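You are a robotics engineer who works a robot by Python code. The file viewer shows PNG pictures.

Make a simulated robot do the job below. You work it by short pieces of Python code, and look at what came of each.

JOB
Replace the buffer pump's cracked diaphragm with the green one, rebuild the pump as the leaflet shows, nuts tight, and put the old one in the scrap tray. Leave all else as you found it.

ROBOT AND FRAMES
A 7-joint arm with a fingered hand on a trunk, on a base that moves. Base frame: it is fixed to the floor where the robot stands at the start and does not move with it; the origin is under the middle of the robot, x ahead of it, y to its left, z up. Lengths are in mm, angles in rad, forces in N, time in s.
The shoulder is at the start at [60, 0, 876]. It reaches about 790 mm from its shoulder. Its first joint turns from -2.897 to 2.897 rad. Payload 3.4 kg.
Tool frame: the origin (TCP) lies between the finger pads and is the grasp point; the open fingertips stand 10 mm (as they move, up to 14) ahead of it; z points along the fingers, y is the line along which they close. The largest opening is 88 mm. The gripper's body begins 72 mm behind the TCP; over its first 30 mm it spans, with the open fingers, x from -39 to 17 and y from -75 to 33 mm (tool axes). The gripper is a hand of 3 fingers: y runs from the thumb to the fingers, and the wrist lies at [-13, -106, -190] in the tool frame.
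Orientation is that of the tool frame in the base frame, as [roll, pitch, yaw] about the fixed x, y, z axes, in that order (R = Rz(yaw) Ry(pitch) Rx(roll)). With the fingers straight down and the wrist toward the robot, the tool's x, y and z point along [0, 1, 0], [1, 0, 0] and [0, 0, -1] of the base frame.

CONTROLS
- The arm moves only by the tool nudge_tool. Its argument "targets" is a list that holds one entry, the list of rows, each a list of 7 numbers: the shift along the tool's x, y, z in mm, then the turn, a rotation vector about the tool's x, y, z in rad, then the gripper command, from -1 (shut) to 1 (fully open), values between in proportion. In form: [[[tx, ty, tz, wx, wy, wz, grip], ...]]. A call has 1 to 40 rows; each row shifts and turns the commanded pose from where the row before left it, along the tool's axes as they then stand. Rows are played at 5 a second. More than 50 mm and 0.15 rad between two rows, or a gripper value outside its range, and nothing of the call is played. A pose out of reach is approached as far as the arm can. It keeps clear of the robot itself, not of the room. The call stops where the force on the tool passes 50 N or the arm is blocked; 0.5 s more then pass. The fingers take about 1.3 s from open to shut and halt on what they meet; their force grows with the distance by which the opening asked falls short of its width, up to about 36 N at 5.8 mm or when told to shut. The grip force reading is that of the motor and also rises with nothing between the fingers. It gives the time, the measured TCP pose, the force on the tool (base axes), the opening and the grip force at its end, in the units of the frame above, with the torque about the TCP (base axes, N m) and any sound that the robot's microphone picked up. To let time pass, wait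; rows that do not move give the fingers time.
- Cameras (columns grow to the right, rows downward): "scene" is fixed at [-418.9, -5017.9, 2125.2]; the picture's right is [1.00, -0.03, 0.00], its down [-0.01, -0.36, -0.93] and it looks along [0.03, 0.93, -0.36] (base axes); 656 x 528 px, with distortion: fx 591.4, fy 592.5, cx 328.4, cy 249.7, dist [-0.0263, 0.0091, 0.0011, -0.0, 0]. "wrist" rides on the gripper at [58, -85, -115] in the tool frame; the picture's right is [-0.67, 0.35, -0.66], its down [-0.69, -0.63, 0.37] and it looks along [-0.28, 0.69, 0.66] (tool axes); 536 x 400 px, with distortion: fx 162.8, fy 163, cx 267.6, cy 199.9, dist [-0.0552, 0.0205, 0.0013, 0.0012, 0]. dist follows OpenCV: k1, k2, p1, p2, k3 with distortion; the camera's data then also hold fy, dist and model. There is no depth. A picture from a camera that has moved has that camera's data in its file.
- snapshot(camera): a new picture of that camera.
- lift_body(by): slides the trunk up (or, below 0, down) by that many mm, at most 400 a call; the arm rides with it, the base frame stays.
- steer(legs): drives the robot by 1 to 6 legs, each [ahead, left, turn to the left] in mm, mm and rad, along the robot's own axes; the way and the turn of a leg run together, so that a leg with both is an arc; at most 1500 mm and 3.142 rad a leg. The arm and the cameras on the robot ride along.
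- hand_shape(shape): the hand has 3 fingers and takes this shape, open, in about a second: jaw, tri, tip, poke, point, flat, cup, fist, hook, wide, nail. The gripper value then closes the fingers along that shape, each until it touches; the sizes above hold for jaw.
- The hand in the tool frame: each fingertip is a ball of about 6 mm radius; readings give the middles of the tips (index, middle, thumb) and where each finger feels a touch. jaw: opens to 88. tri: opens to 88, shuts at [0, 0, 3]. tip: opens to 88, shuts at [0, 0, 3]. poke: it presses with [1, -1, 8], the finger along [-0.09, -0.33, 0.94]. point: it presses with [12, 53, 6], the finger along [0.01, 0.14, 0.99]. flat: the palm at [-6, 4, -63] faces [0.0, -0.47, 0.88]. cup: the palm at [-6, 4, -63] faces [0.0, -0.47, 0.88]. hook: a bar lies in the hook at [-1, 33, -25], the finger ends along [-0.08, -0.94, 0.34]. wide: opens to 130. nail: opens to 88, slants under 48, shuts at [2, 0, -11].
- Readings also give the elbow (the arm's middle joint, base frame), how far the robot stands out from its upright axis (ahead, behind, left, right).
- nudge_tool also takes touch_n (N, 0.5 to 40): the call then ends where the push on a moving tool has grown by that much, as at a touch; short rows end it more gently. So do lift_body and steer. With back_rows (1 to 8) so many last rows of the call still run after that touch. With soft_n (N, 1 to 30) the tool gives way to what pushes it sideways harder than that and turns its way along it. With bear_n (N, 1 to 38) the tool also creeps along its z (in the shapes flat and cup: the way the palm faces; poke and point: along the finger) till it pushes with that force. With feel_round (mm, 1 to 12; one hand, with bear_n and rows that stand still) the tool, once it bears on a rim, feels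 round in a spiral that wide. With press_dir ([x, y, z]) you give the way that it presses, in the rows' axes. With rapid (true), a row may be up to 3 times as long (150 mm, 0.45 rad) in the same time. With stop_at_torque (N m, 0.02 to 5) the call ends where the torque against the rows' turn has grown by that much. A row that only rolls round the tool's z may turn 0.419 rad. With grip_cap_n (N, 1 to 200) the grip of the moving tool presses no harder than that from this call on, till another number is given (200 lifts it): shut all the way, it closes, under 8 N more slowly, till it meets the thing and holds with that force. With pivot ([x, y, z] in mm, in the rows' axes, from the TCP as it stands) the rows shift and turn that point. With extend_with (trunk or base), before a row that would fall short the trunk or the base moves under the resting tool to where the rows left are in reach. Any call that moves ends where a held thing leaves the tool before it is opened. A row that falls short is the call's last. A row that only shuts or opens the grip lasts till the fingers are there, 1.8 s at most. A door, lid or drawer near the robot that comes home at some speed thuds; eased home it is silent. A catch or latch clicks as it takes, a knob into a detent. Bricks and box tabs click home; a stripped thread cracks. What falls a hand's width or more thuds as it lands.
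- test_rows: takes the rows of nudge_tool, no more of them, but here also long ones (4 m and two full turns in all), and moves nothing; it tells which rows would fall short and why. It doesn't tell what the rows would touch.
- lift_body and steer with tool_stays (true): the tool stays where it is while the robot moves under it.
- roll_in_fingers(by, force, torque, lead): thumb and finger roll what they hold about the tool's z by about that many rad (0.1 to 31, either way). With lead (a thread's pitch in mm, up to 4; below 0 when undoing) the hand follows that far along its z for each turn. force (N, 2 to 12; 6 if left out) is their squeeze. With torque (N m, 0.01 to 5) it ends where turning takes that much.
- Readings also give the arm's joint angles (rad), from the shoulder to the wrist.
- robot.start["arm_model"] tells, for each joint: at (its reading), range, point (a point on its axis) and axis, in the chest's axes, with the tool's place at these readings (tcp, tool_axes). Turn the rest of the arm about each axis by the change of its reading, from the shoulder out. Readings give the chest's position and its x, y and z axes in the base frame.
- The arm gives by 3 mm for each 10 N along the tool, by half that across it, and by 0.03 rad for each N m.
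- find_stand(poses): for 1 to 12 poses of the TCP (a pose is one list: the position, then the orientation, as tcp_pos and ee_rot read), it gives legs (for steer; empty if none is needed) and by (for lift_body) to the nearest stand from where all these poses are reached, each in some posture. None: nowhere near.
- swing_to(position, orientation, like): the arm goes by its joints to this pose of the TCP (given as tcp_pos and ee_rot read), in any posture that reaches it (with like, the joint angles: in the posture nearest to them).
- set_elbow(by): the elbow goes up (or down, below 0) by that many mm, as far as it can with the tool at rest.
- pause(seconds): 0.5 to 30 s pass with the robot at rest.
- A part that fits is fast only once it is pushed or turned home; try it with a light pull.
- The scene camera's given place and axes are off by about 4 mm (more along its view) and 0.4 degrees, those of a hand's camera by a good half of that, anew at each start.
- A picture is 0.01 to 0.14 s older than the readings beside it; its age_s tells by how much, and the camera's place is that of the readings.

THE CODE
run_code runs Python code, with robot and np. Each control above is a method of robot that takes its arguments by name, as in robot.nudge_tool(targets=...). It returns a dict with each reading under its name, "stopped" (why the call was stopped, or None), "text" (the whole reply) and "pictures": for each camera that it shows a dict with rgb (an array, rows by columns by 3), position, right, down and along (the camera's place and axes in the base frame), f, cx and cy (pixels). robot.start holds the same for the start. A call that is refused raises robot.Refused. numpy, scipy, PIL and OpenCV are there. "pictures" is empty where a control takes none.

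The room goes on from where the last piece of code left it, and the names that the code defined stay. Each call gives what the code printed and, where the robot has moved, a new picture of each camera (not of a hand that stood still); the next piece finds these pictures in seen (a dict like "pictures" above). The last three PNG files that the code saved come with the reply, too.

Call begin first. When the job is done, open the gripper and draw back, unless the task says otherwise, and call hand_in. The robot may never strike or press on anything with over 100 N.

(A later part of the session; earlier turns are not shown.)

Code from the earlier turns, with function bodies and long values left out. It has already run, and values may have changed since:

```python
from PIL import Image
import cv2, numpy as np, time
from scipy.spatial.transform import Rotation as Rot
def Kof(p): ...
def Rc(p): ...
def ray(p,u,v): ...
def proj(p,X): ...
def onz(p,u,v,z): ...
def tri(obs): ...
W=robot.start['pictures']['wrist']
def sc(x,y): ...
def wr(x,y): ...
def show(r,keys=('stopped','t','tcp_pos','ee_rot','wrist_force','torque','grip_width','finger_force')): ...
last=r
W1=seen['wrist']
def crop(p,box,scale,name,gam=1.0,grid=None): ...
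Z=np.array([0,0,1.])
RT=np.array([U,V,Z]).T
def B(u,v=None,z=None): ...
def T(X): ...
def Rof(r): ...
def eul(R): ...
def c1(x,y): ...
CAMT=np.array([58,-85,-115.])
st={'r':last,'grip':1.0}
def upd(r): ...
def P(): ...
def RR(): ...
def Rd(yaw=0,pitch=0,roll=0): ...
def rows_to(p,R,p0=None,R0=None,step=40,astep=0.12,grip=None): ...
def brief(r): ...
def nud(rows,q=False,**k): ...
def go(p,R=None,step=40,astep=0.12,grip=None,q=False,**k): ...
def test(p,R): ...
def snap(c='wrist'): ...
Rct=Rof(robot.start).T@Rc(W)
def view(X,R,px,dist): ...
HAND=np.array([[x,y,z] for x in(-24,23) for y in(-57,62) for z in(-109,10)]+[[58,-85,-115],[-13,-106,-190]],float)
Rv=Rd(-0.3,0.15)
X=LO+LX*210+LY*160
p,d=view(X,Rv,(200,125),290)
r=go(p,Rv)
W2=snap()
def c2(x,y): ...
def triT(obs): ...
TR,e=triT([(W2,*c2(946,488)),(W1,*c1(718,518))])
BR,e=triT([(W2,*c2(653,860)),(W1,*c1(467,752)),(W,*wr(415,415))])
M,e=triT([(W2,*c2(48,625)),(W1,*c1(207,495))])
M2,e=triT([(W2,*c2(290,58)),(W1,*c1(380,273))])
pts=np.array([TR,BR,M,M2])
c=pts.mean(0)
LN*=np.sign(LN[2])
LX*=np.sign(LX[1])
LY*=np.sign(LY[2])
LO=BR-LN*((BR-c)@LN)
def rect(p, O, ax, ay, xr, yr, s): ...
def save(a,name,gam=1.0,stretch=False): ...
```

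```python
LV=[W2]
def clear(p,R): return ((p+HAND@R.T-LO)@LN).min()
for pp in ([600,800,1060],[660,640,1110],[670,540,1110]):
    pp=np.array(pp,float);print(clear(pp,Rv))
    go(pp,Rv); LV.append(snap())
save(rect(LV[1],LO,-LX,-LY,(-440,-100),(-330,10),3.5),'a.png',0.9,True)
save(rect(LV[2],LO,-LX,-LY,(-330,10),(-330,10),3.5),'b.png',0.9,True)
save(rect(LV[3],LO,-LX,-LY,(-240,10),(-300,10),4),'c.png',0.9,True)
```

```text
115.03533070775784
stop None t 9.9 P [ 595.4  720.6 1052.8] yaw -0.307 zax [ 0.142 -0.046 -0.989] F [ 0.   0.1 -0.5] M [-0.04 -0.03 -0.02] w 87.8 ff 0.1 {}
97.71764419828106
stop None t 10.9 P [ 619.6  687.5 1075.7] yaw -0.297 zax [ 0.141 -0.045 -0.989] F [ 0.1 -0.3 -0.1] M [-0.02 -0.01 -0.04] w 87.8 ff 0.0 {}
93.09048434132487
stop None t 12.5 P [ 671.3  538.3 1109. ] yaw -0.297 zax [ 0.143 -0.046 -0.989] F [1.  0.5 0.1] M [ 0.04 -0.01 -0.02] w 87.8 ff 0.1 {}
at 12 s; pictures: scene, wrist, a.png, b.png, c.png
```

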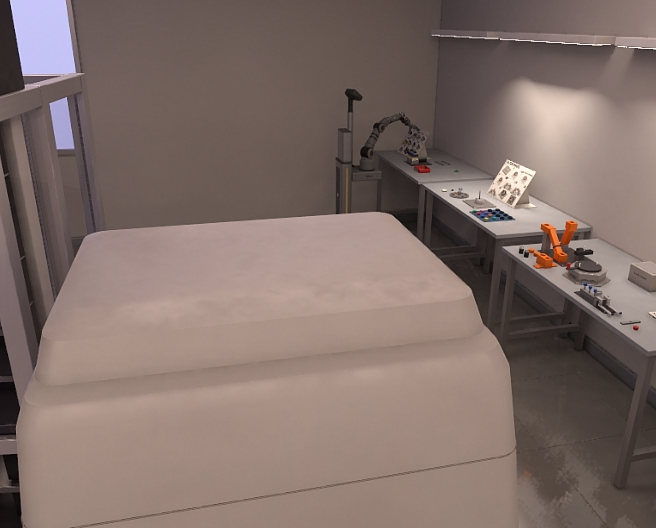

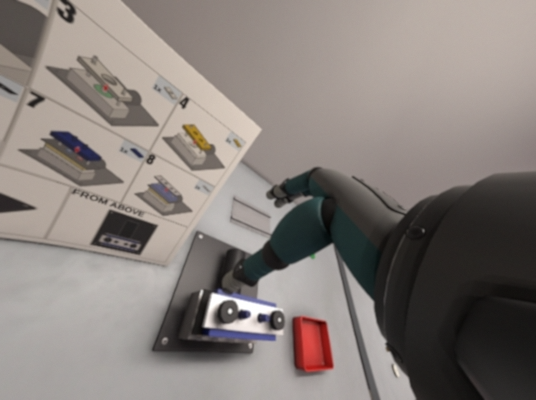

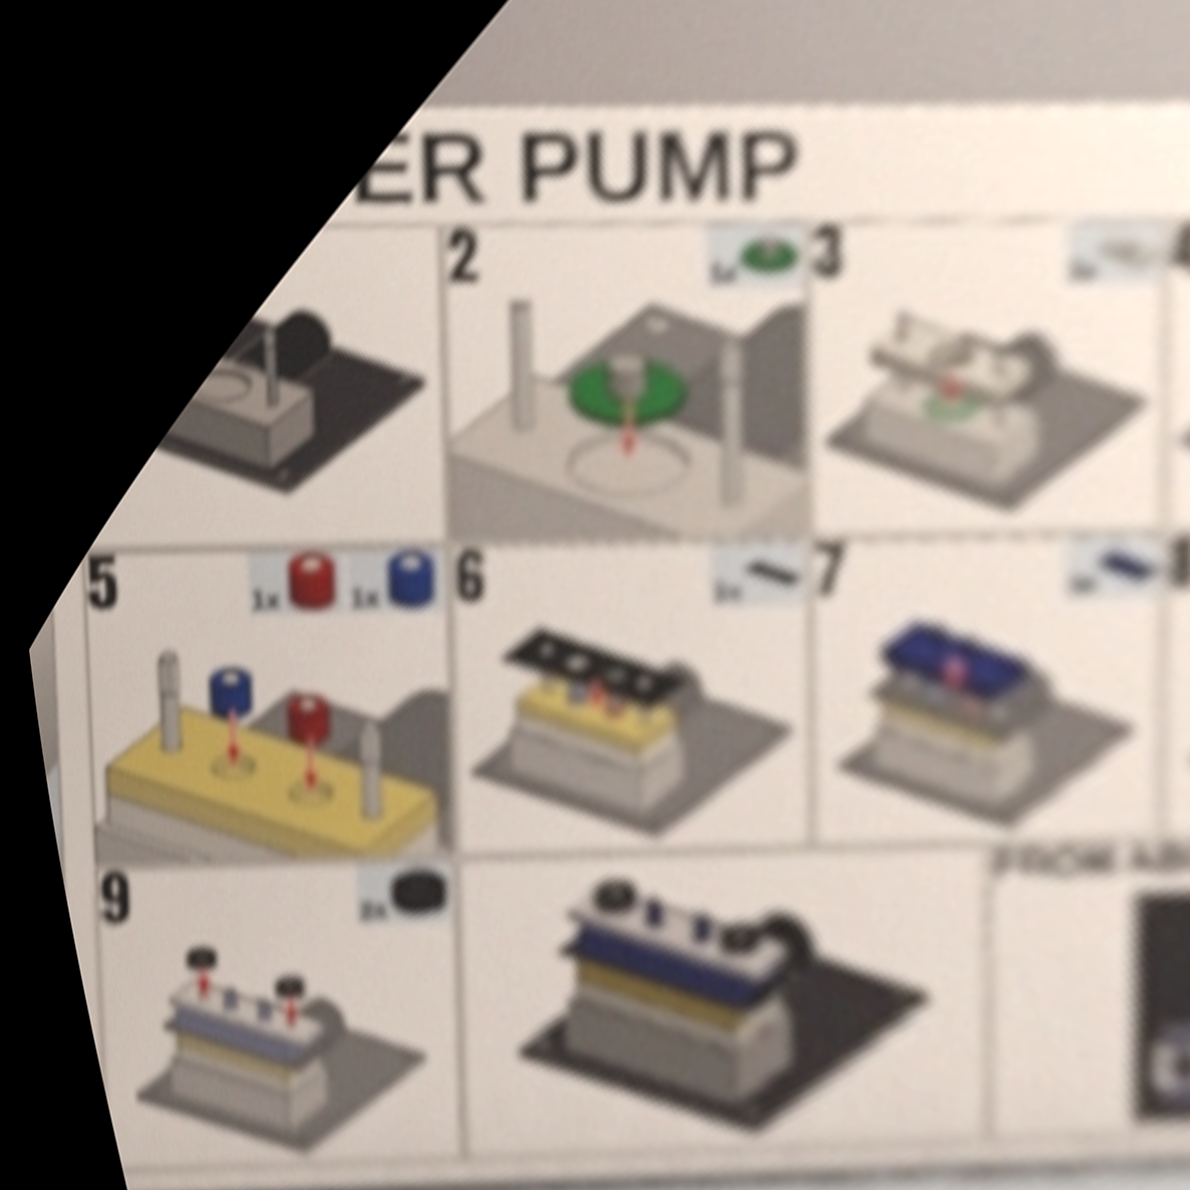

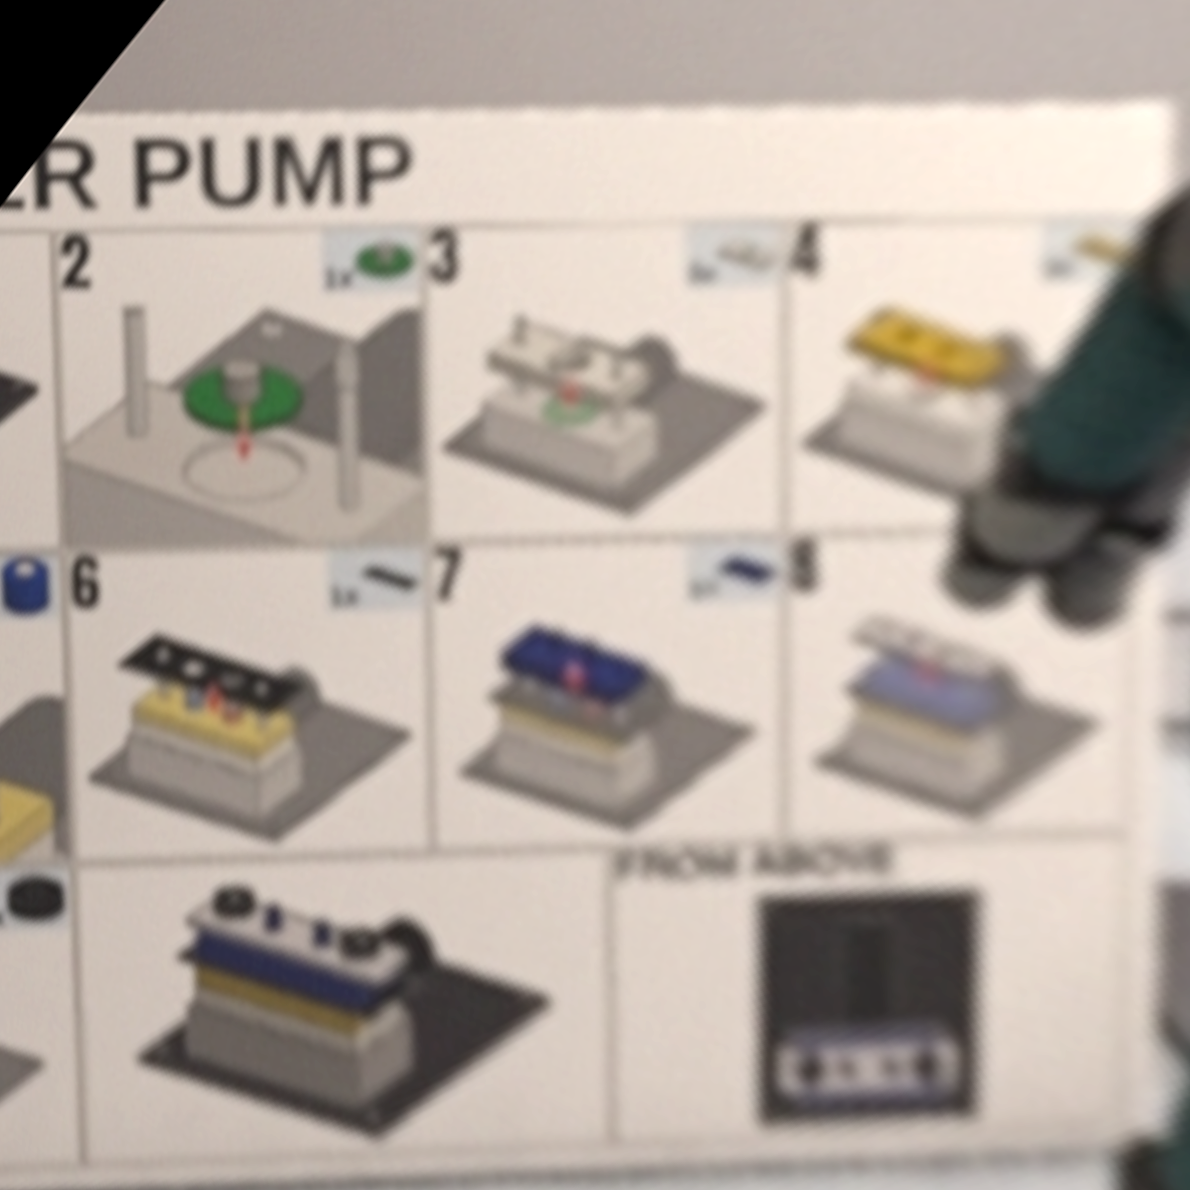

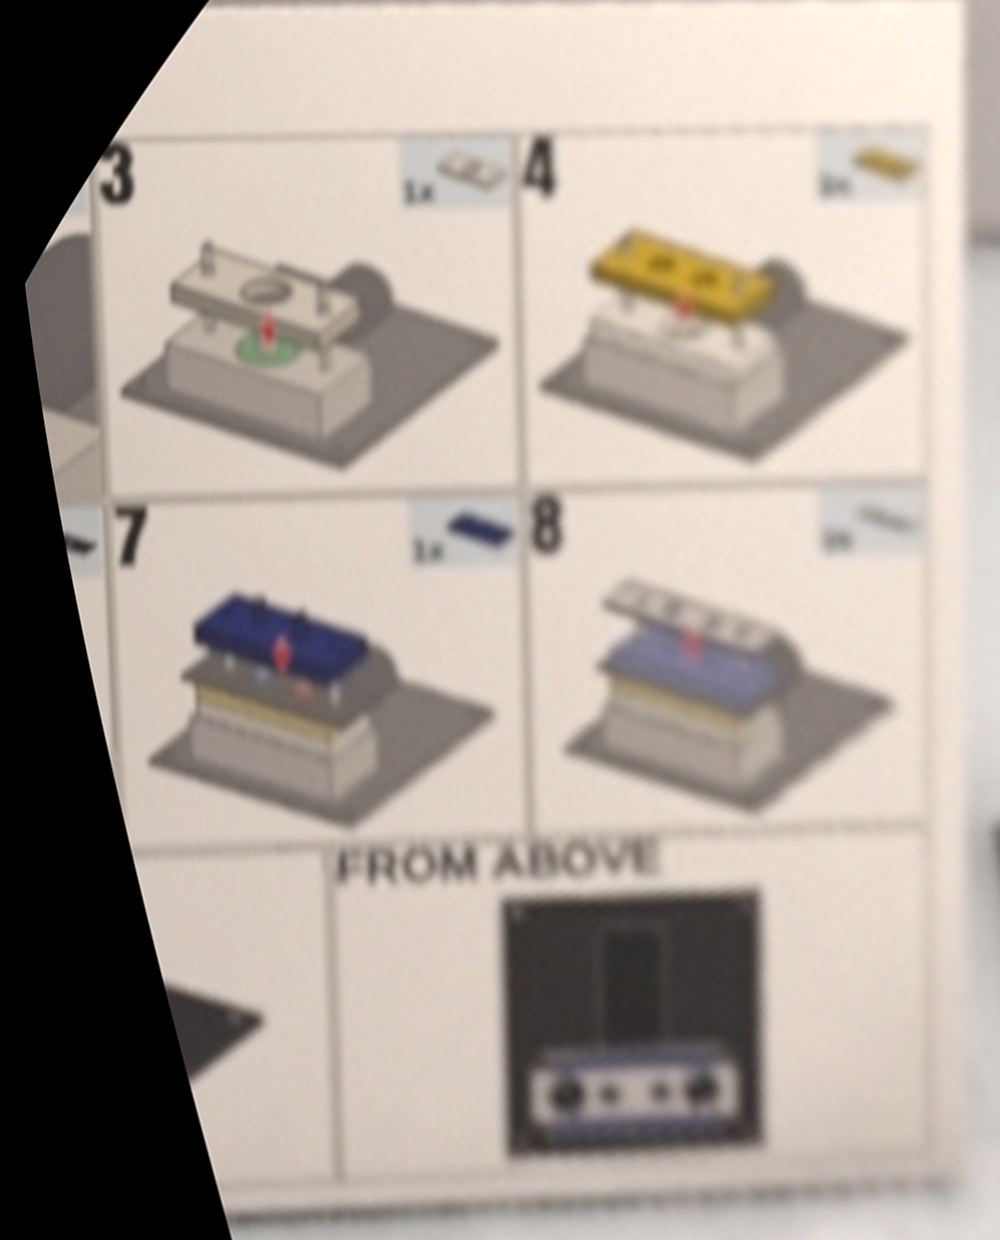

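```python
def go(p,R=None,step=40,astep=0.12,grip=None,q=False,**k):
    R=RR() if R is None else R
    rows=rows_to(p,R,step=step,astep=astep,grip=grip)
    for i in range(0,len(rows),40):
        r=nud(rows[i:i+40],q=q,**k)
        if r['stopped']: 
            print('STOPPED',r['stopped']);break
    e=np.linalg.norm(P()-p)
    if e>4 and not k: print('OFF by',e,r['text'][:300]); 
    return r
def shot():
    p=dict(snap()); p['tcp']=P().copy(); p['R']=RR().copy(); p['tips']=np.array(st['r']['fingertips']); return p
PV=[]
for pp,R in (([640,400,1060],Rd(0)),([640,300,1040],Rd(0)),([540,330,1010],Rd(-0.3))):
    go(pp,R); PV.append(shot())
for i,n in enumerate('abc'): crop(PV[i],(0,0,400,400),2.8,n+'.png',0.85,20)
```

```text
stop None t 13.9 P [ 636.5  398.8 1059.4] yaw -0.006 zax [ 0.003  0.007 -1.   ] F [-0.6  0.9  0.4] M [ 0.02  0.03 -0.01] w 87.8 ff 0.0 {}
stop None t 15.1 P [ 641.6  303.5 1038.2] yaw 0.004 zax [-0.001 -0.001 -1.   ] F [-0.4 -0.5 -0.2] M [0.03 0.   0.  ] w 87.8 ff 0.0 {}
OFF by 4.2588986333552565 t: 15.1
tcp_pos: [564.2, 430.6, 1038.2]
ee_rot: [-3.141, 0.001, 1.785]
wrist_force: [-0.3, -0.6, -0.2]
torque: [0.03, 0.01, 0.0]
grip_width: 87.8
finger_force: 0.0
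shape: jaw
fingertips: [[5.6, 48.6, 1.7], [-9.3, 50.4, 2.9], [0.0, -51.5, 1.1]]
joint angles: [0.049, 0.204, -0.072, 1.531, 0.12, 0.77, 
stop None t 16.4 P [ 540.4  324.8 1010.6] yaw -0.299 zax [-0.002  0.    -1.   ] F [ 0.6  0.9 -0.2] M [0.   0.01 0.01] w 87.8 ff 0.0 {}
OFF by 5.259568348127813 t: 16.4
tcp_pos: [460.8, 430.3, 1010.6]
ee_rot: [-3.14, 0.0, 1.482]
wrist_force: [0.4, 1.0, -0.2]
torque: [0.0, 0.01, 0.01]
grip_width: 87.8
finger_force: 0.0
shape: jaw
fingertips: [[5.6, 48.6, 1.7], [-9.3, 50.4, 2.9], [0.0, -51.5, 1.1]]
joint angles: [-0.059, -0.169, -0.023, 2.039, -0.325, 0.682,
at 16 s; pictures: scene, wrist, a.png, b.png, c.png
```

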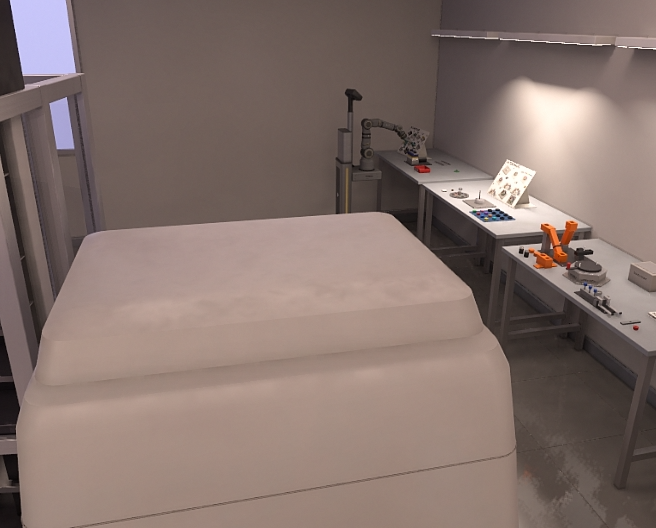

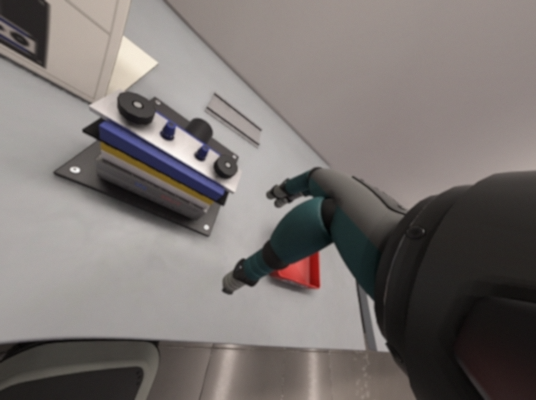

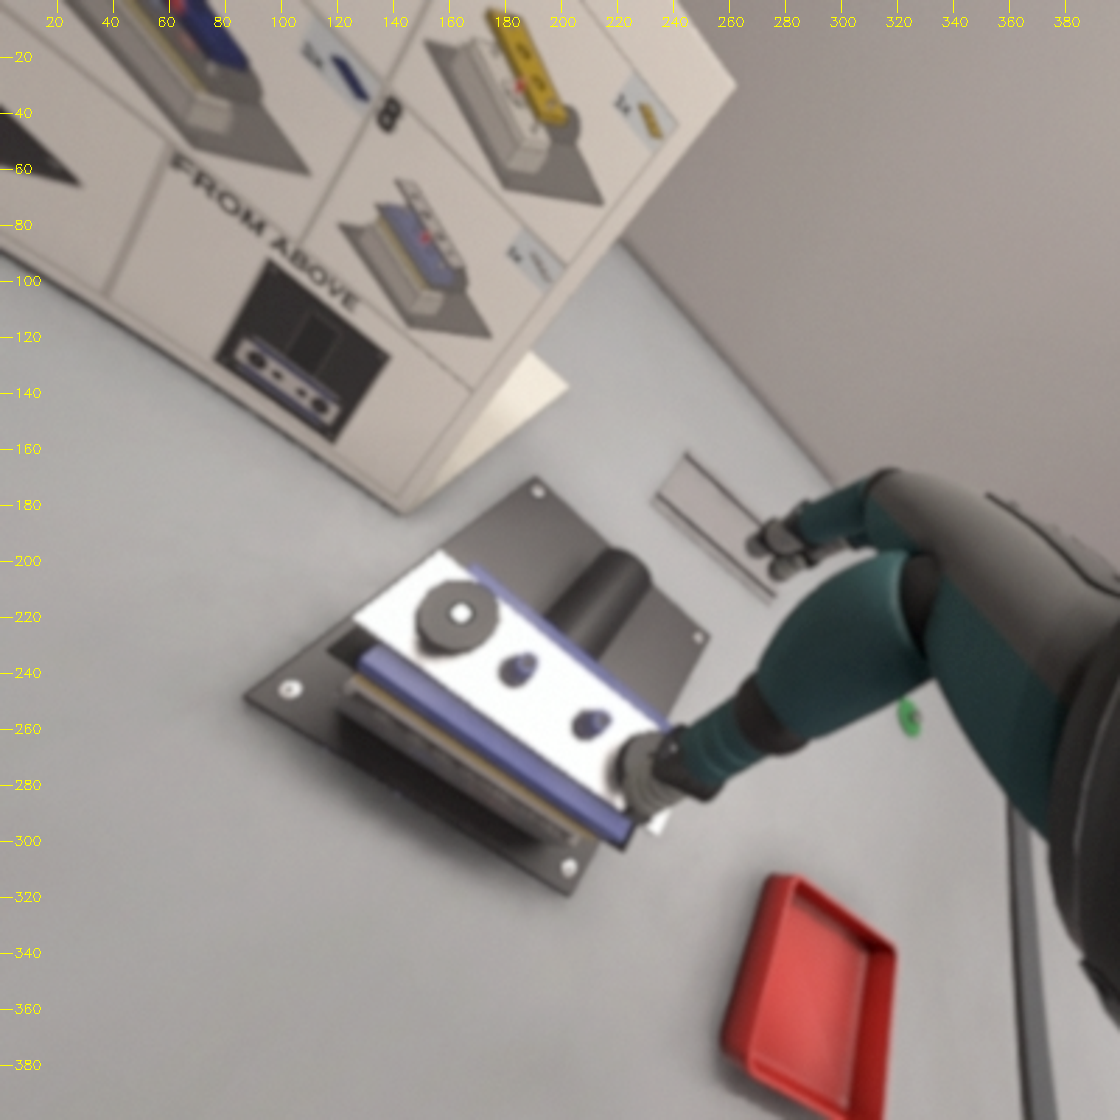

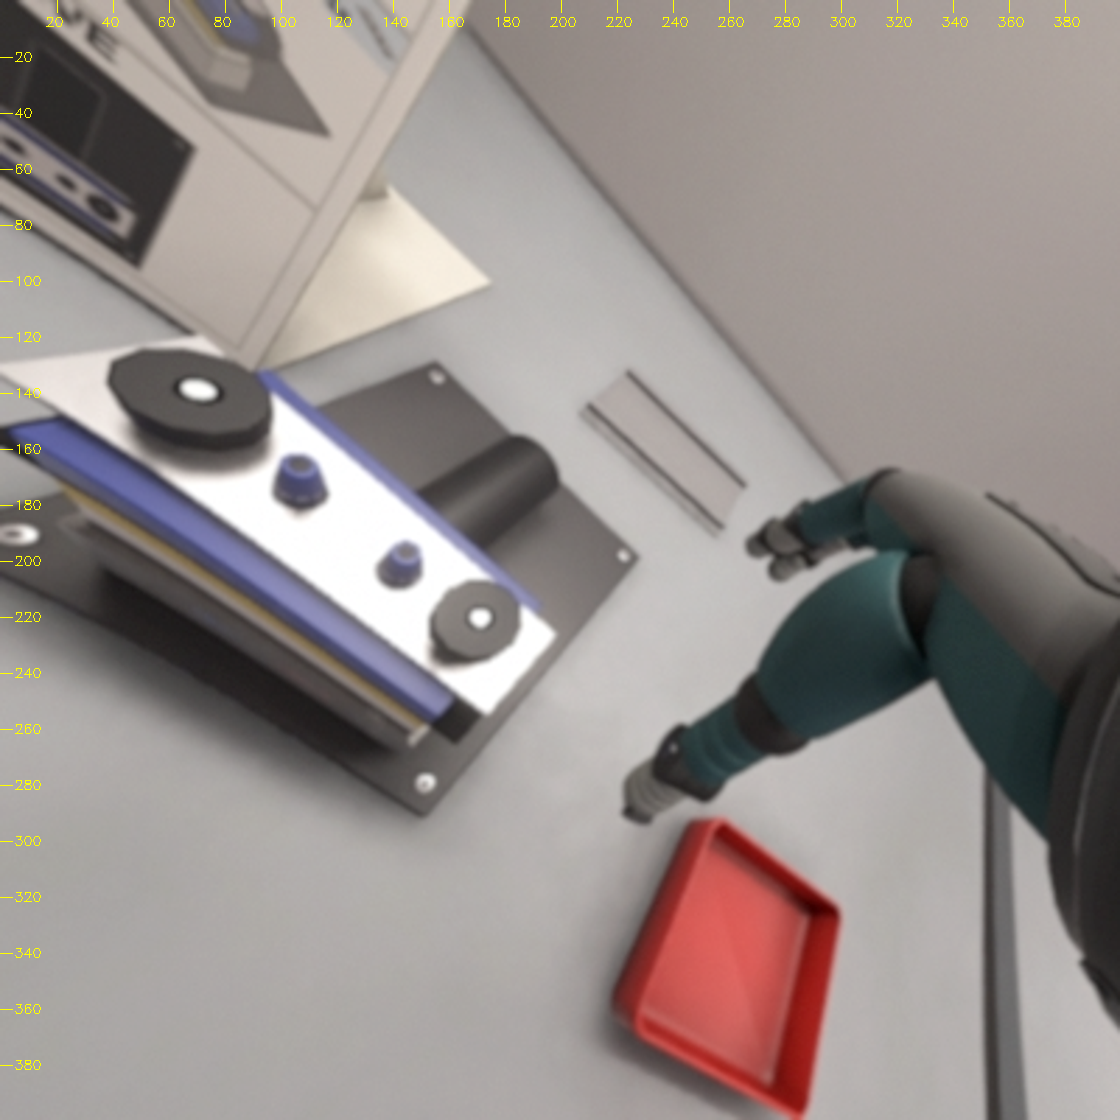

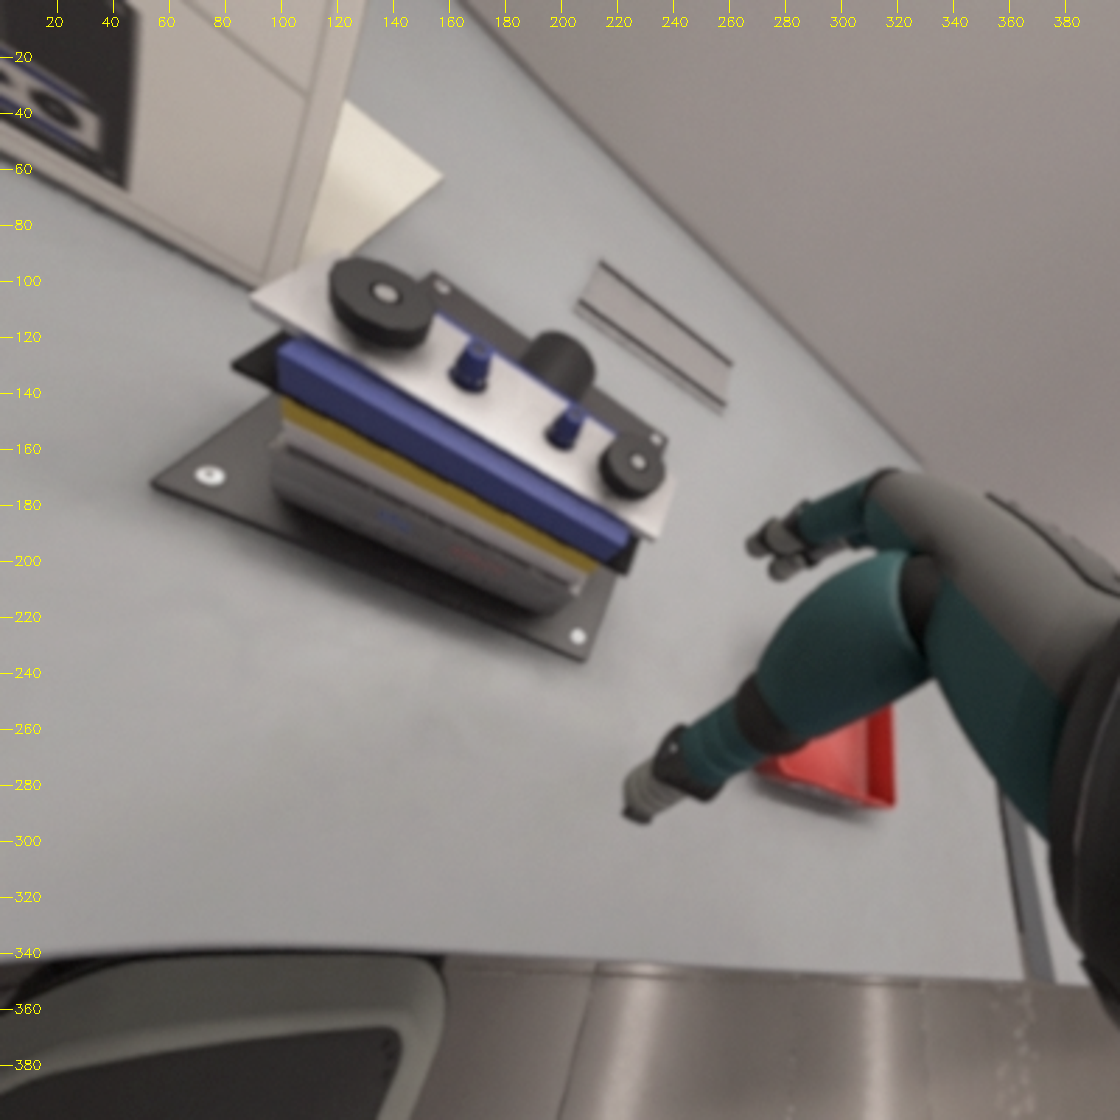

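```python
def c3(x,y): return x/2.8-.5,y/2.8-.5
F={'studL':[(461,612),(198,390),(385,293)],'studR':[None,(480,618),(638,461)],
'scrNL':[(290,689),(12,534),(209,475)],'scrNR':[(569,867),(425,782),(578,636)],'scrFL':[(538,491),(437,376),(442,287)],'scrFR':[(698,637),(623,555),(657,438)],
'nozL':[(526,662),(299,464),(481,346)],'nozR':[(600,716),(408,551),(576,411)],
'topNL':[(354,618),None,(249,295)],'topNR':[(657,834),(487,714),(657,538)],'topFL':[(441,550),(201,336),None],'topFR':[None,(557,634),(675,483)],
'gasNL':[(327,650),None,(231,364)],'gasNR':[(624,851),(457,743),(628,575)],
'blueNL':[(361,657),(10,428),(279,346)],'blueNR':[(620,835),(438,714),(616,543)],
'r1L':[(686,453),(628,372),(600,261)],'r1R':[None,(746,486),(733,364)],'r2L':[(657,493),(588,404),(580,300)],'r2R':[(776,597),(724,528),(726,405)],
'trayFL':[(793,876),(720,820),None],'trayFR':[(896,947),(840,913),None],'trayNL':[(748,1068),(637,1030),None]}
for k,v in F.items():
    print(k,*triT([(PV[i],*c3(*x)) for i,x in enumerate(v) if x]))
print(T(onz(PV[0],*c3(908,717),855)))
```

```text
studL [621.803 471.98  974.325] [0.7 0.6 0.6]
studR [621.043 367.734 975.004] [1. 1.]
scrNL [583.714 507.922 859.779] [0.6 0.6 0.6]
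scrNR [583.015 332.694 859.334] [0.8 0.7 0.7]
scrFL [770.787 507.565 856.828] [0.7 0.4 0.4]
scrFR [767.751 332.038 858.76 ] [0.9 0.8 0.8]
nozL [620.977 439.853 978.977] [1.5 1.1 1.2]
nozR [622.53  400.558 976.593] [1.5 1.3 1.3]
topNL [600.643 496.951 962.401] [0.6 0.6]
topNR [600.85  342.252 959.541] [0.8 1.2 1.1]
topFL [643.001 498.532 957.057] [0. 0.]
topFR [644.1  340.27 953.24] [0.3 0.3]
gasNL [592.374 498.787 935.051] [0.5 0.5]
gasNR [592.415 340.642 932.762] [0.6 0.9 0.8]
blueNL [593.529 485.558 955.028] [1.1 1.1 1. ]
blueNR [593.83  355.312 950.077] [0.4 1.9 2.1]
r1L [937.37  445.557 850.479] [0.3 1.1 0.9]
r1R [944.279 282.44  856.548] [0.7 0.7]
r2L [861.972 439.165 853.607] [0.9 0.5 0.9]
r2R [872.431 276.85  856.96 ] [0.4 0.9 1. ]
trayFL [652.774 161.757 863.614] [0.9 0.9]
trayFR [649.57   31.389 871.997] [1.1 1.1]
trayNL [541.408 168.752 873.346] [0.1 0.1]
[887.888  31.589 855.   ]
at 16 s; pictures: none, as the robot has not moved
```

```python
go([540,330,1010],Rd(-0.3)); go([540,330,1010],Rd(-0.3))
go([490,370,960],Rd(-0.3,0.25)); 
go([500,385,915],Rd(-0.3,0.35)); print(st['r']['text'])
PV.append(shot())
crop(PV[-1],(0,0,400,300),3,'a.png',0.8,20)
```

```text
stop None t 18.0 P [ 540.8  332.1 1009.1] yaw -0.299 zax [-0.004  0.002 -1.   ] F [0.  1.1 0.7] M [0.01 0.02 0.01] w 87.8 ff 0.1 {}
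stop None t 18.6 P [ 539.4  329.8 1010.6] yaw -0.309 zax [ 0.005 -0.002 -1.   ] F [ 0.5  0.7 -0.3] M [ 0.01 -0.04  0.02] w 87.8 ff 0.1 {}
stop None t 20.0 P [489.7 371.4 960.1] yaw -0.294 zax [ 0.238 -0.072 -0.969] F [-0.4 -0.1  0.6] M [-0.01 -0.02  0.02] w 87.8 ff 0.1 {}
stop None t 21.0 P [498.8 382.8 926.1] yaw -0.304 zax [ 0.299 -0.102 -0.949] F [0.3 0.5 0.1] M [-0.04  0.02 -0.02] w 87.8 ff 0.0 {}
OFF by 11.375888832046593 t: 21.0
tcp_pos: [408.0, 478.4, 926.1]
ee_rot: [2.82, 0.007, 1.474]
wrist_force: [0.2, 0.6, 0.1]
torque: [-0.04, 0.01, -0.02]
grip_width: 87.8
finger_force: 0.0
shape: jaw
fingertips: [[5.6, 48.6, 1.7], [-9.3, 50.4, 2.9], [0.0, -51.5, 1.1]]
joint angles: [0.51, -0.389, 0.843, 2.56, -1.36, 0.3, 1.946
t: 21.0
tcp_pos: [408.0, 478.4, 926.1]
ee_rot: [2.82, 0.007, 1.474]
wrist_force: [0.2, 0.6, 0.1]
torque: [-0.04, 0.01, -0.02]
grip_width: 87.8
finger_force: 0.0
shape: jaw
fingertips: [[5.6, 48.6, 1.7], [-9.3, 50.4, 2.9], [0.0, -51.5, 1.1]]
joint angles: [0.51, -0.389, 0.843, 2.56, -1.36, 0.3, 1.946]
elbow: [-0.7, 400.5, 1243.6]
out of reach, approached as far as the arm can: row 2 (row 2: joint 4 at its end (1 is at the shoulder); short by 13.0 mm and 0.035 rad)
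joints allow a turn about the tool's z of: [1.745, 0.0]
trunk travel left (down, up): [-469.0, 121.0]
robot x, y, heading: [8.5, 345.3, 0.214]
stands out: [476.0, 266.0, 275.0, 270.0]
chest position: [8.2, 342.0, 995.1]
chest axes: [[0.9776, 0.2106, 0.0007], [-0.2106, 0.9776, -0.0008], [-0.0008, 0.0006, 1.0]]
at 21 s; pictures: scene, wrist, a.png
```

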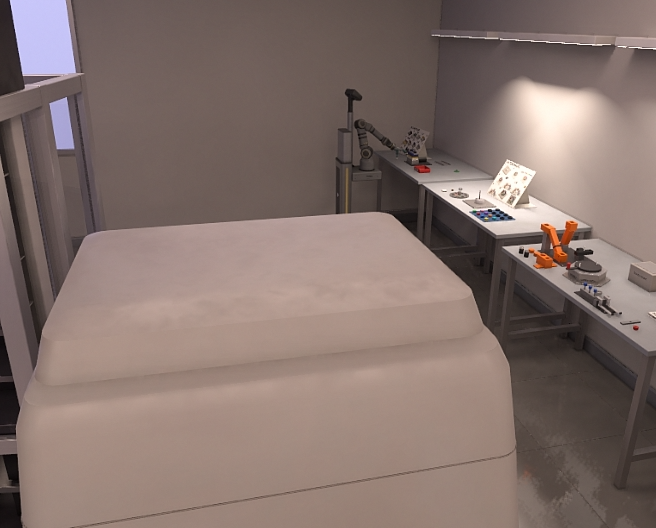

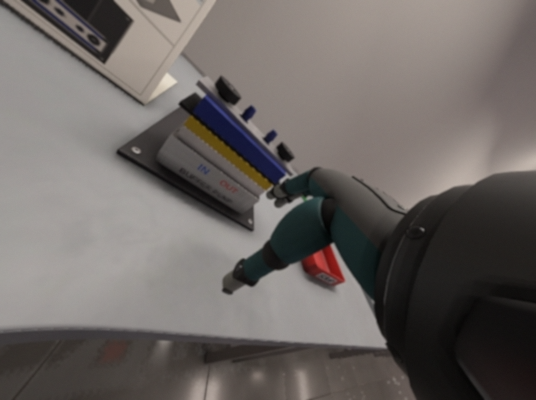

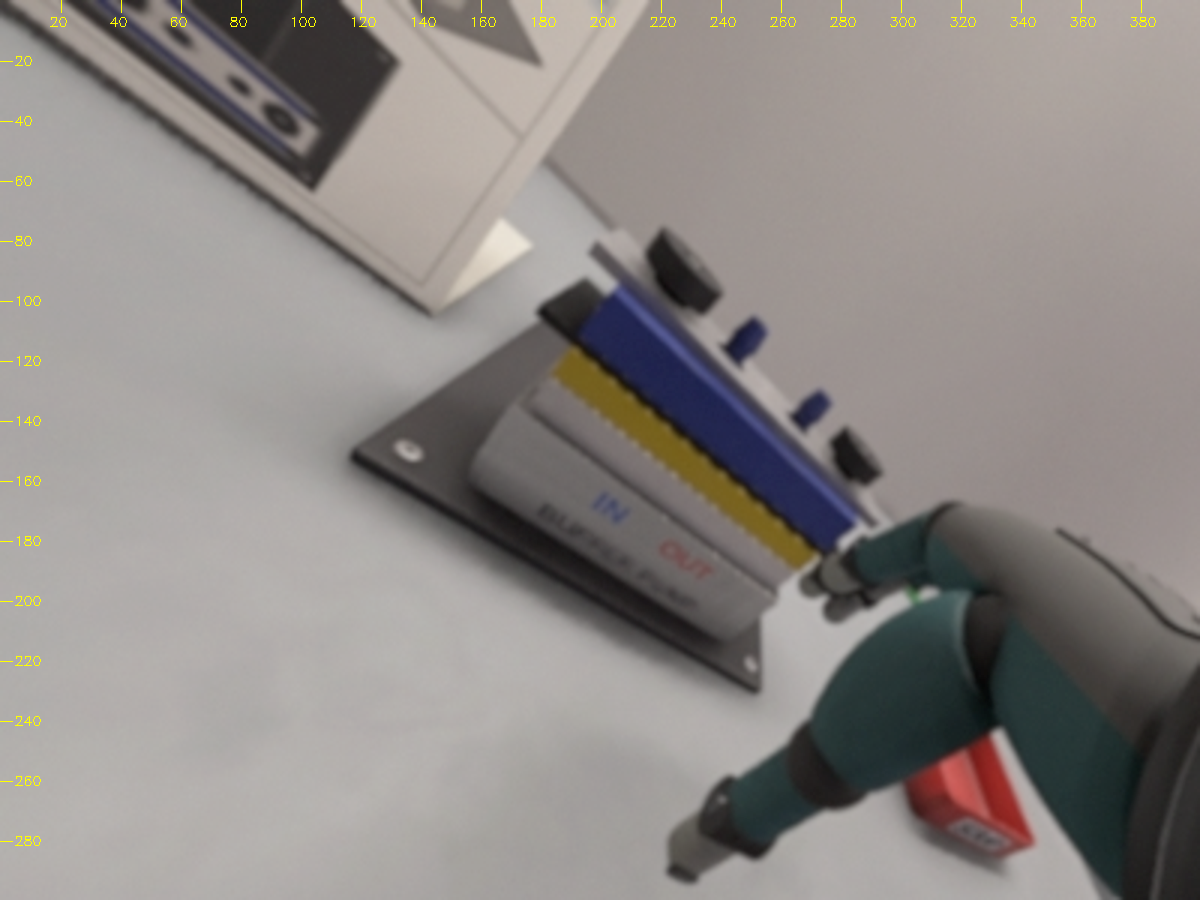

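```python
def rectg(p,O,ax,ay,xr,yr,s,name=None,gam=0.8,grid=10,stretch=True,sx=1,sy=1):
    a=rect(p,np.array(O,float),np.array(ax,float),np.array(ay,float),xr,yr,s).astype(float)
    if stretch: a=a/np.percentile(a,99.7)*255
    a=(np.clip(a/255,0,1)**gam*255).astype(np.uint8).copy()
    for x in np.arange(np.ceil(xr[0]/grid)*grid,xr[1],grid):
        X=int(round((x-xr[0])*s)); cv2.line(a,(X,0),(X,10),(255,255,0),1); cv2.putText(a,'%g'%(sx*x+0),(X-12,24),0,0.4,(255,255,0),1)
    for y in np.arange(np.ceil(yr[0]/grid)*grid,yr[1],grid):
        Y=int(round((y-yr[0])*s)); cv2.line(a,(0,Y),(10,Y),(255,255,0),1); cv2.putText(a,'%g'%(sy*y+0),(12,Y+4),0,0.4,(255,255,0),1)
    if name: Image.fromarray(a).save(name)
    return a
def front(p,u,vr,zr,s,name=None,**k): return rectg(p,[u,0,0],[0,-1,0],[0,0,-1],(-vr[1],-vr[0]),(-zr[1],-zr[0]),s,name,sx=-1,sy=-1,**k)
def top(p,z,ur,vr,s,name=None,**k): return rectg(p,[0,0,z],[0,-1,0],[-1,0,0],(-vr[1],-vr[0]),(-ur[1],-ur[0]),s,name,sx=-1,sy=-1,**k)
front(PV[3],592.5,(320,520),(840,1000),6,'a.png')
go([540,330,1040],Rd(0)); go([780,260,1000],Rd(0.0)); PV.append(shot())
top(PV[-1],855,(780,1020),(220,500),4,'b.png',grid=20)
go([790,180,960],Rd(-0.3)); PV.append(shot())
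print(st['r']['text'])
```

```text
stop None t 22.5 P [ 540.6  331.6 1042.3] yaw 0.005 zax [-0.001  0.001 -1.   ] F [-0.4  0.1  0.2] M [0.02 0.01 0.  ] w 87.8 ff 0.1 {}
stop None t 26.4 P [781.1 258.9 998.7] yaw 0.000 zax [-0.001  0.004 -1.   ] F [-0.3  0.2  0. ] M [-0.01  0.03  0.02] w 87.8 ff 0.0 {}
stop None t 27.1 P [782.  248.9 994. ] yaw -0.033 zax [ 0.003  0.003 -1.   ] F [ 0.1  0.3 -0.2] M [-0.02  0.01 -0.01] w 87.8 ff 0.0 {}
OFF by 77.21720397363765 t: 27.1
tcp_pos: [712.9, 406.4, 994.0]
ee_rot: [3.139, -0.003, 1.748]
wrist_force: [0.0, 0.3, -0.2]
torque: [-0.02, 0.01, -0.01]
grip_width: 87.8
finger_force: 0.0
shape: jaw
fingertips: [[5.6, 48.6, 1.7], [-9.3, 50.4, 2.9], [0.0, -51.5, 1.1]]
joint angles: [0.262, 1.115, 0.597, 0.269, -0.494, 1.154
t: 27.1
tcp_pos: [712.9, 406.4, 994.0]
ee_rot: [3.139, -0.003, 1.748]
wrist_force: [0.0, 0.3, -0.2]
torque: [-0.02, 0.01, -0.01]
grip_width: 87.8
finger_force: 0.0
shape: jaw
fingertips: [[5.6, 48.6, 1.7], [-9.3, 50.4, 2.9], [0.0, -51.5, 1.1]]
joint angles: [0.262, 1.115, 0.597, 0.269, -0.494, 1.154, -0.075]
elbow: [314.2, 361.2, 1084.5]
out of reach, approached as far as the arm can: row 1 (row 1: the arm is stretched; short by 20.0 mm and 0.07 rad)
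joints allow a turn about the tool's z of: [0.349, 0.0]
trunk travel left (down, up): [-469.0, 121.0]
robot x, y, heading: [8.5, 345.3, 0.214]
stands out: [766.0, 266.0, 275.0, 270.0]
chest position: [8.9, 341.5, 996.4]
chest axes: [[0.9776, 0.2106, -0.0002], [-0.2106, 0.9776, -0.0004], [0.0001, 0.0004, 1.0]]
at 27 s; pictures: scene, wrist, a.png, b.png
```

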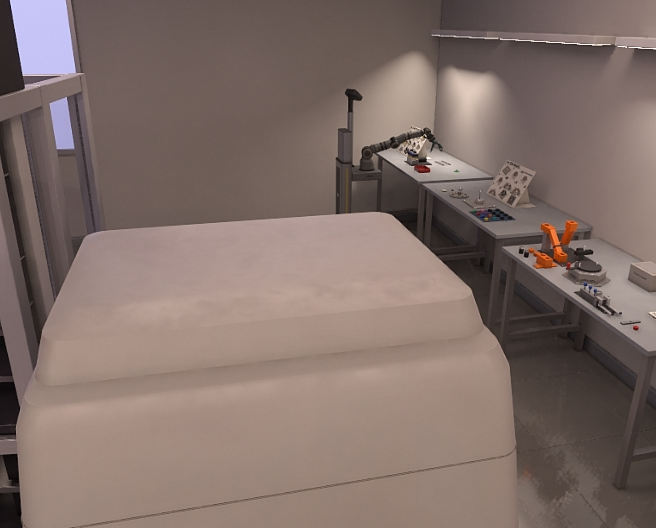

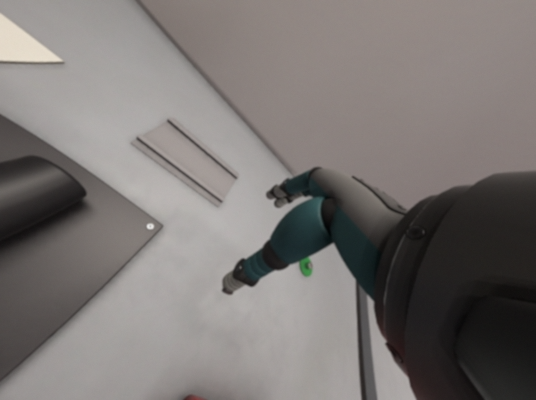

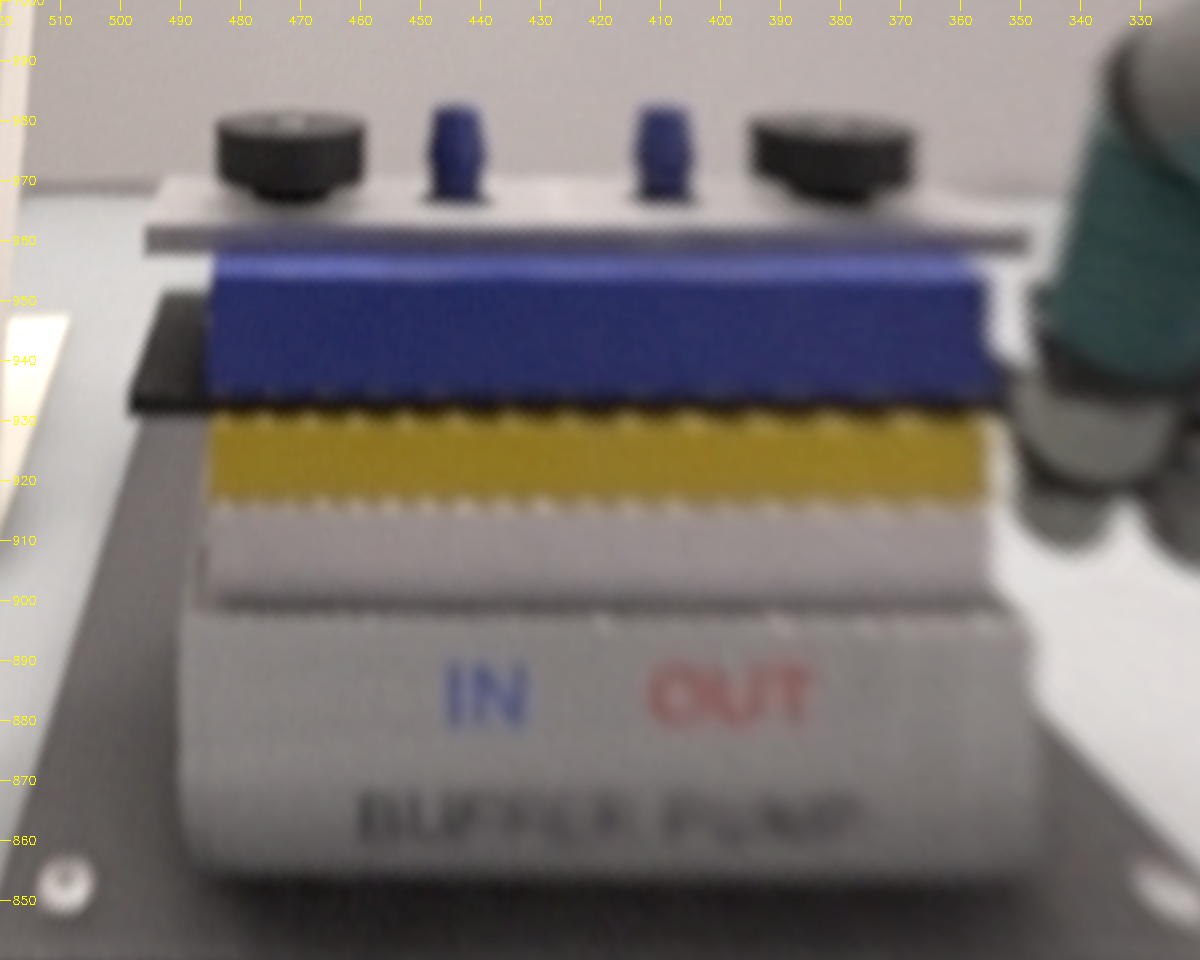

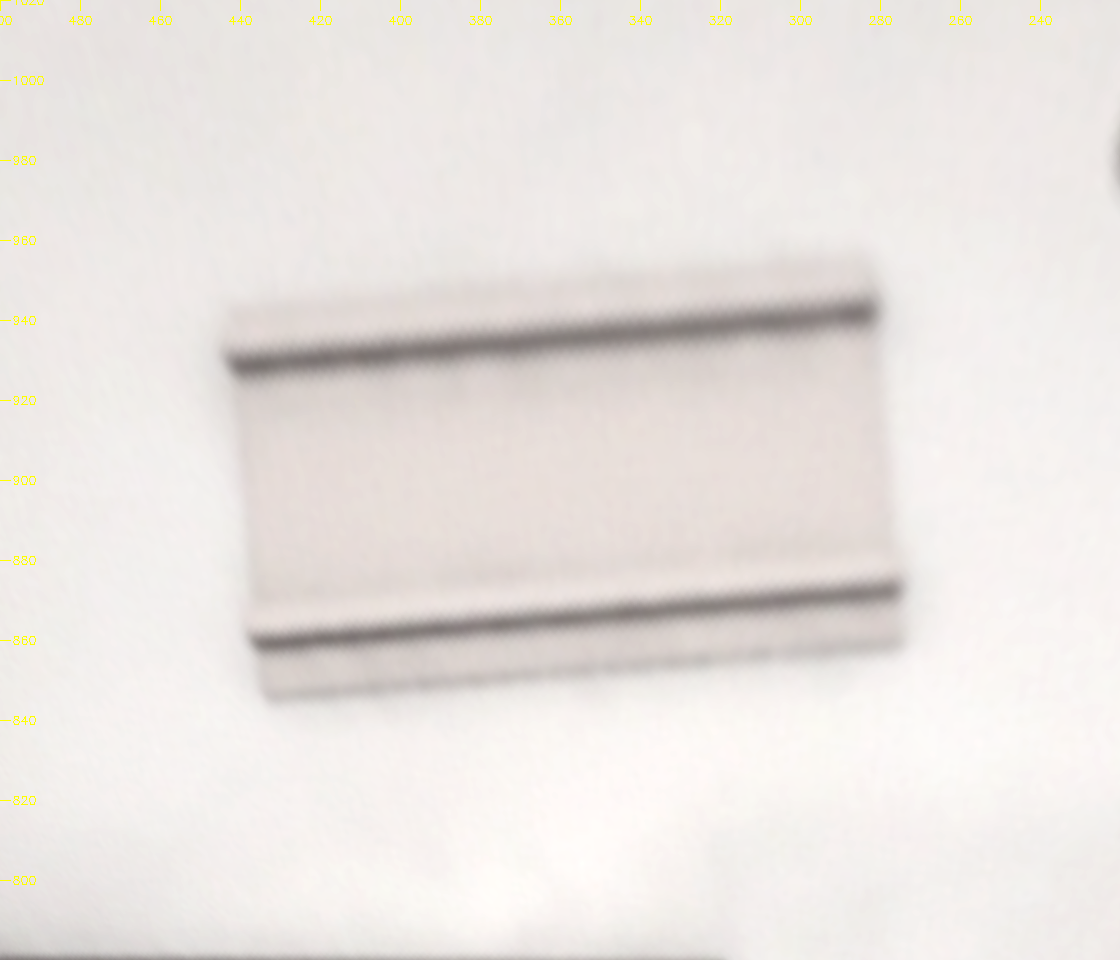

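```python
for p in PV:
    print((p['R'].T@(T(p['position'])-p['tcp'])).round(2), Rot.from_matrix(Rct.T@p['R'].T@RT.T@Rc(p)).as_rotvec().round(4))
go([600,230,1080],Rd(0))
go([480,120,1100],Rd(-0.6))
Q=shot()
crop(Q,(0,100,420,400),3,'a.png',0.6,20)
crop(snap('scene'),(320,80,480,220),7,'b.png',0.7,20)
print(robot.find_stand(poses=[[*B(888,32,860),*eul(RT@Rd(0))],[*B(888,32,960),*eul(RT@Rd(0))]])['text'])
```

```text
[  60.14  -86.07 -113.31] [ 0.     0.002 -0.001]
[  57.93  -85.79 -114.41] [ 0.     0.002 -0.001]
[  59.31  -84.98 -113.76] [-0.002  0.001 -0.   ]
[  57.79  -84.85 -115.44] [-0.    -0.001  0.   ]
[  57.83  -85.47 -112.42] [-0.     0.002 -0.001]
[  57.93  -84.68 -115.25] [-0.002  0.001 -0.003]
stop None t 28.9 P [ 601.   231.2 1079.2] yaw -0.004 zax [ 0.004 -0.002 -1.   ] F [-0.2 -0.3 -0.6] M [ 0.01 -0.02 -0.01] w 87.8 ff 0.1 {}
stop None t 30.5 P [ 477.9  118.5 1099.1] yaw -0.595 zax [-0.001 -0.    -1.   ] F [-0.7 -0.5 -0.3] M [-0.   -0.02 -0.02] w 87.8 ff 0.0 {}
legs: [[300.0, -150.0, 0.0]]
by: -100.0
at 31 s; pictures: scene, wrist, a.png, b.png
```

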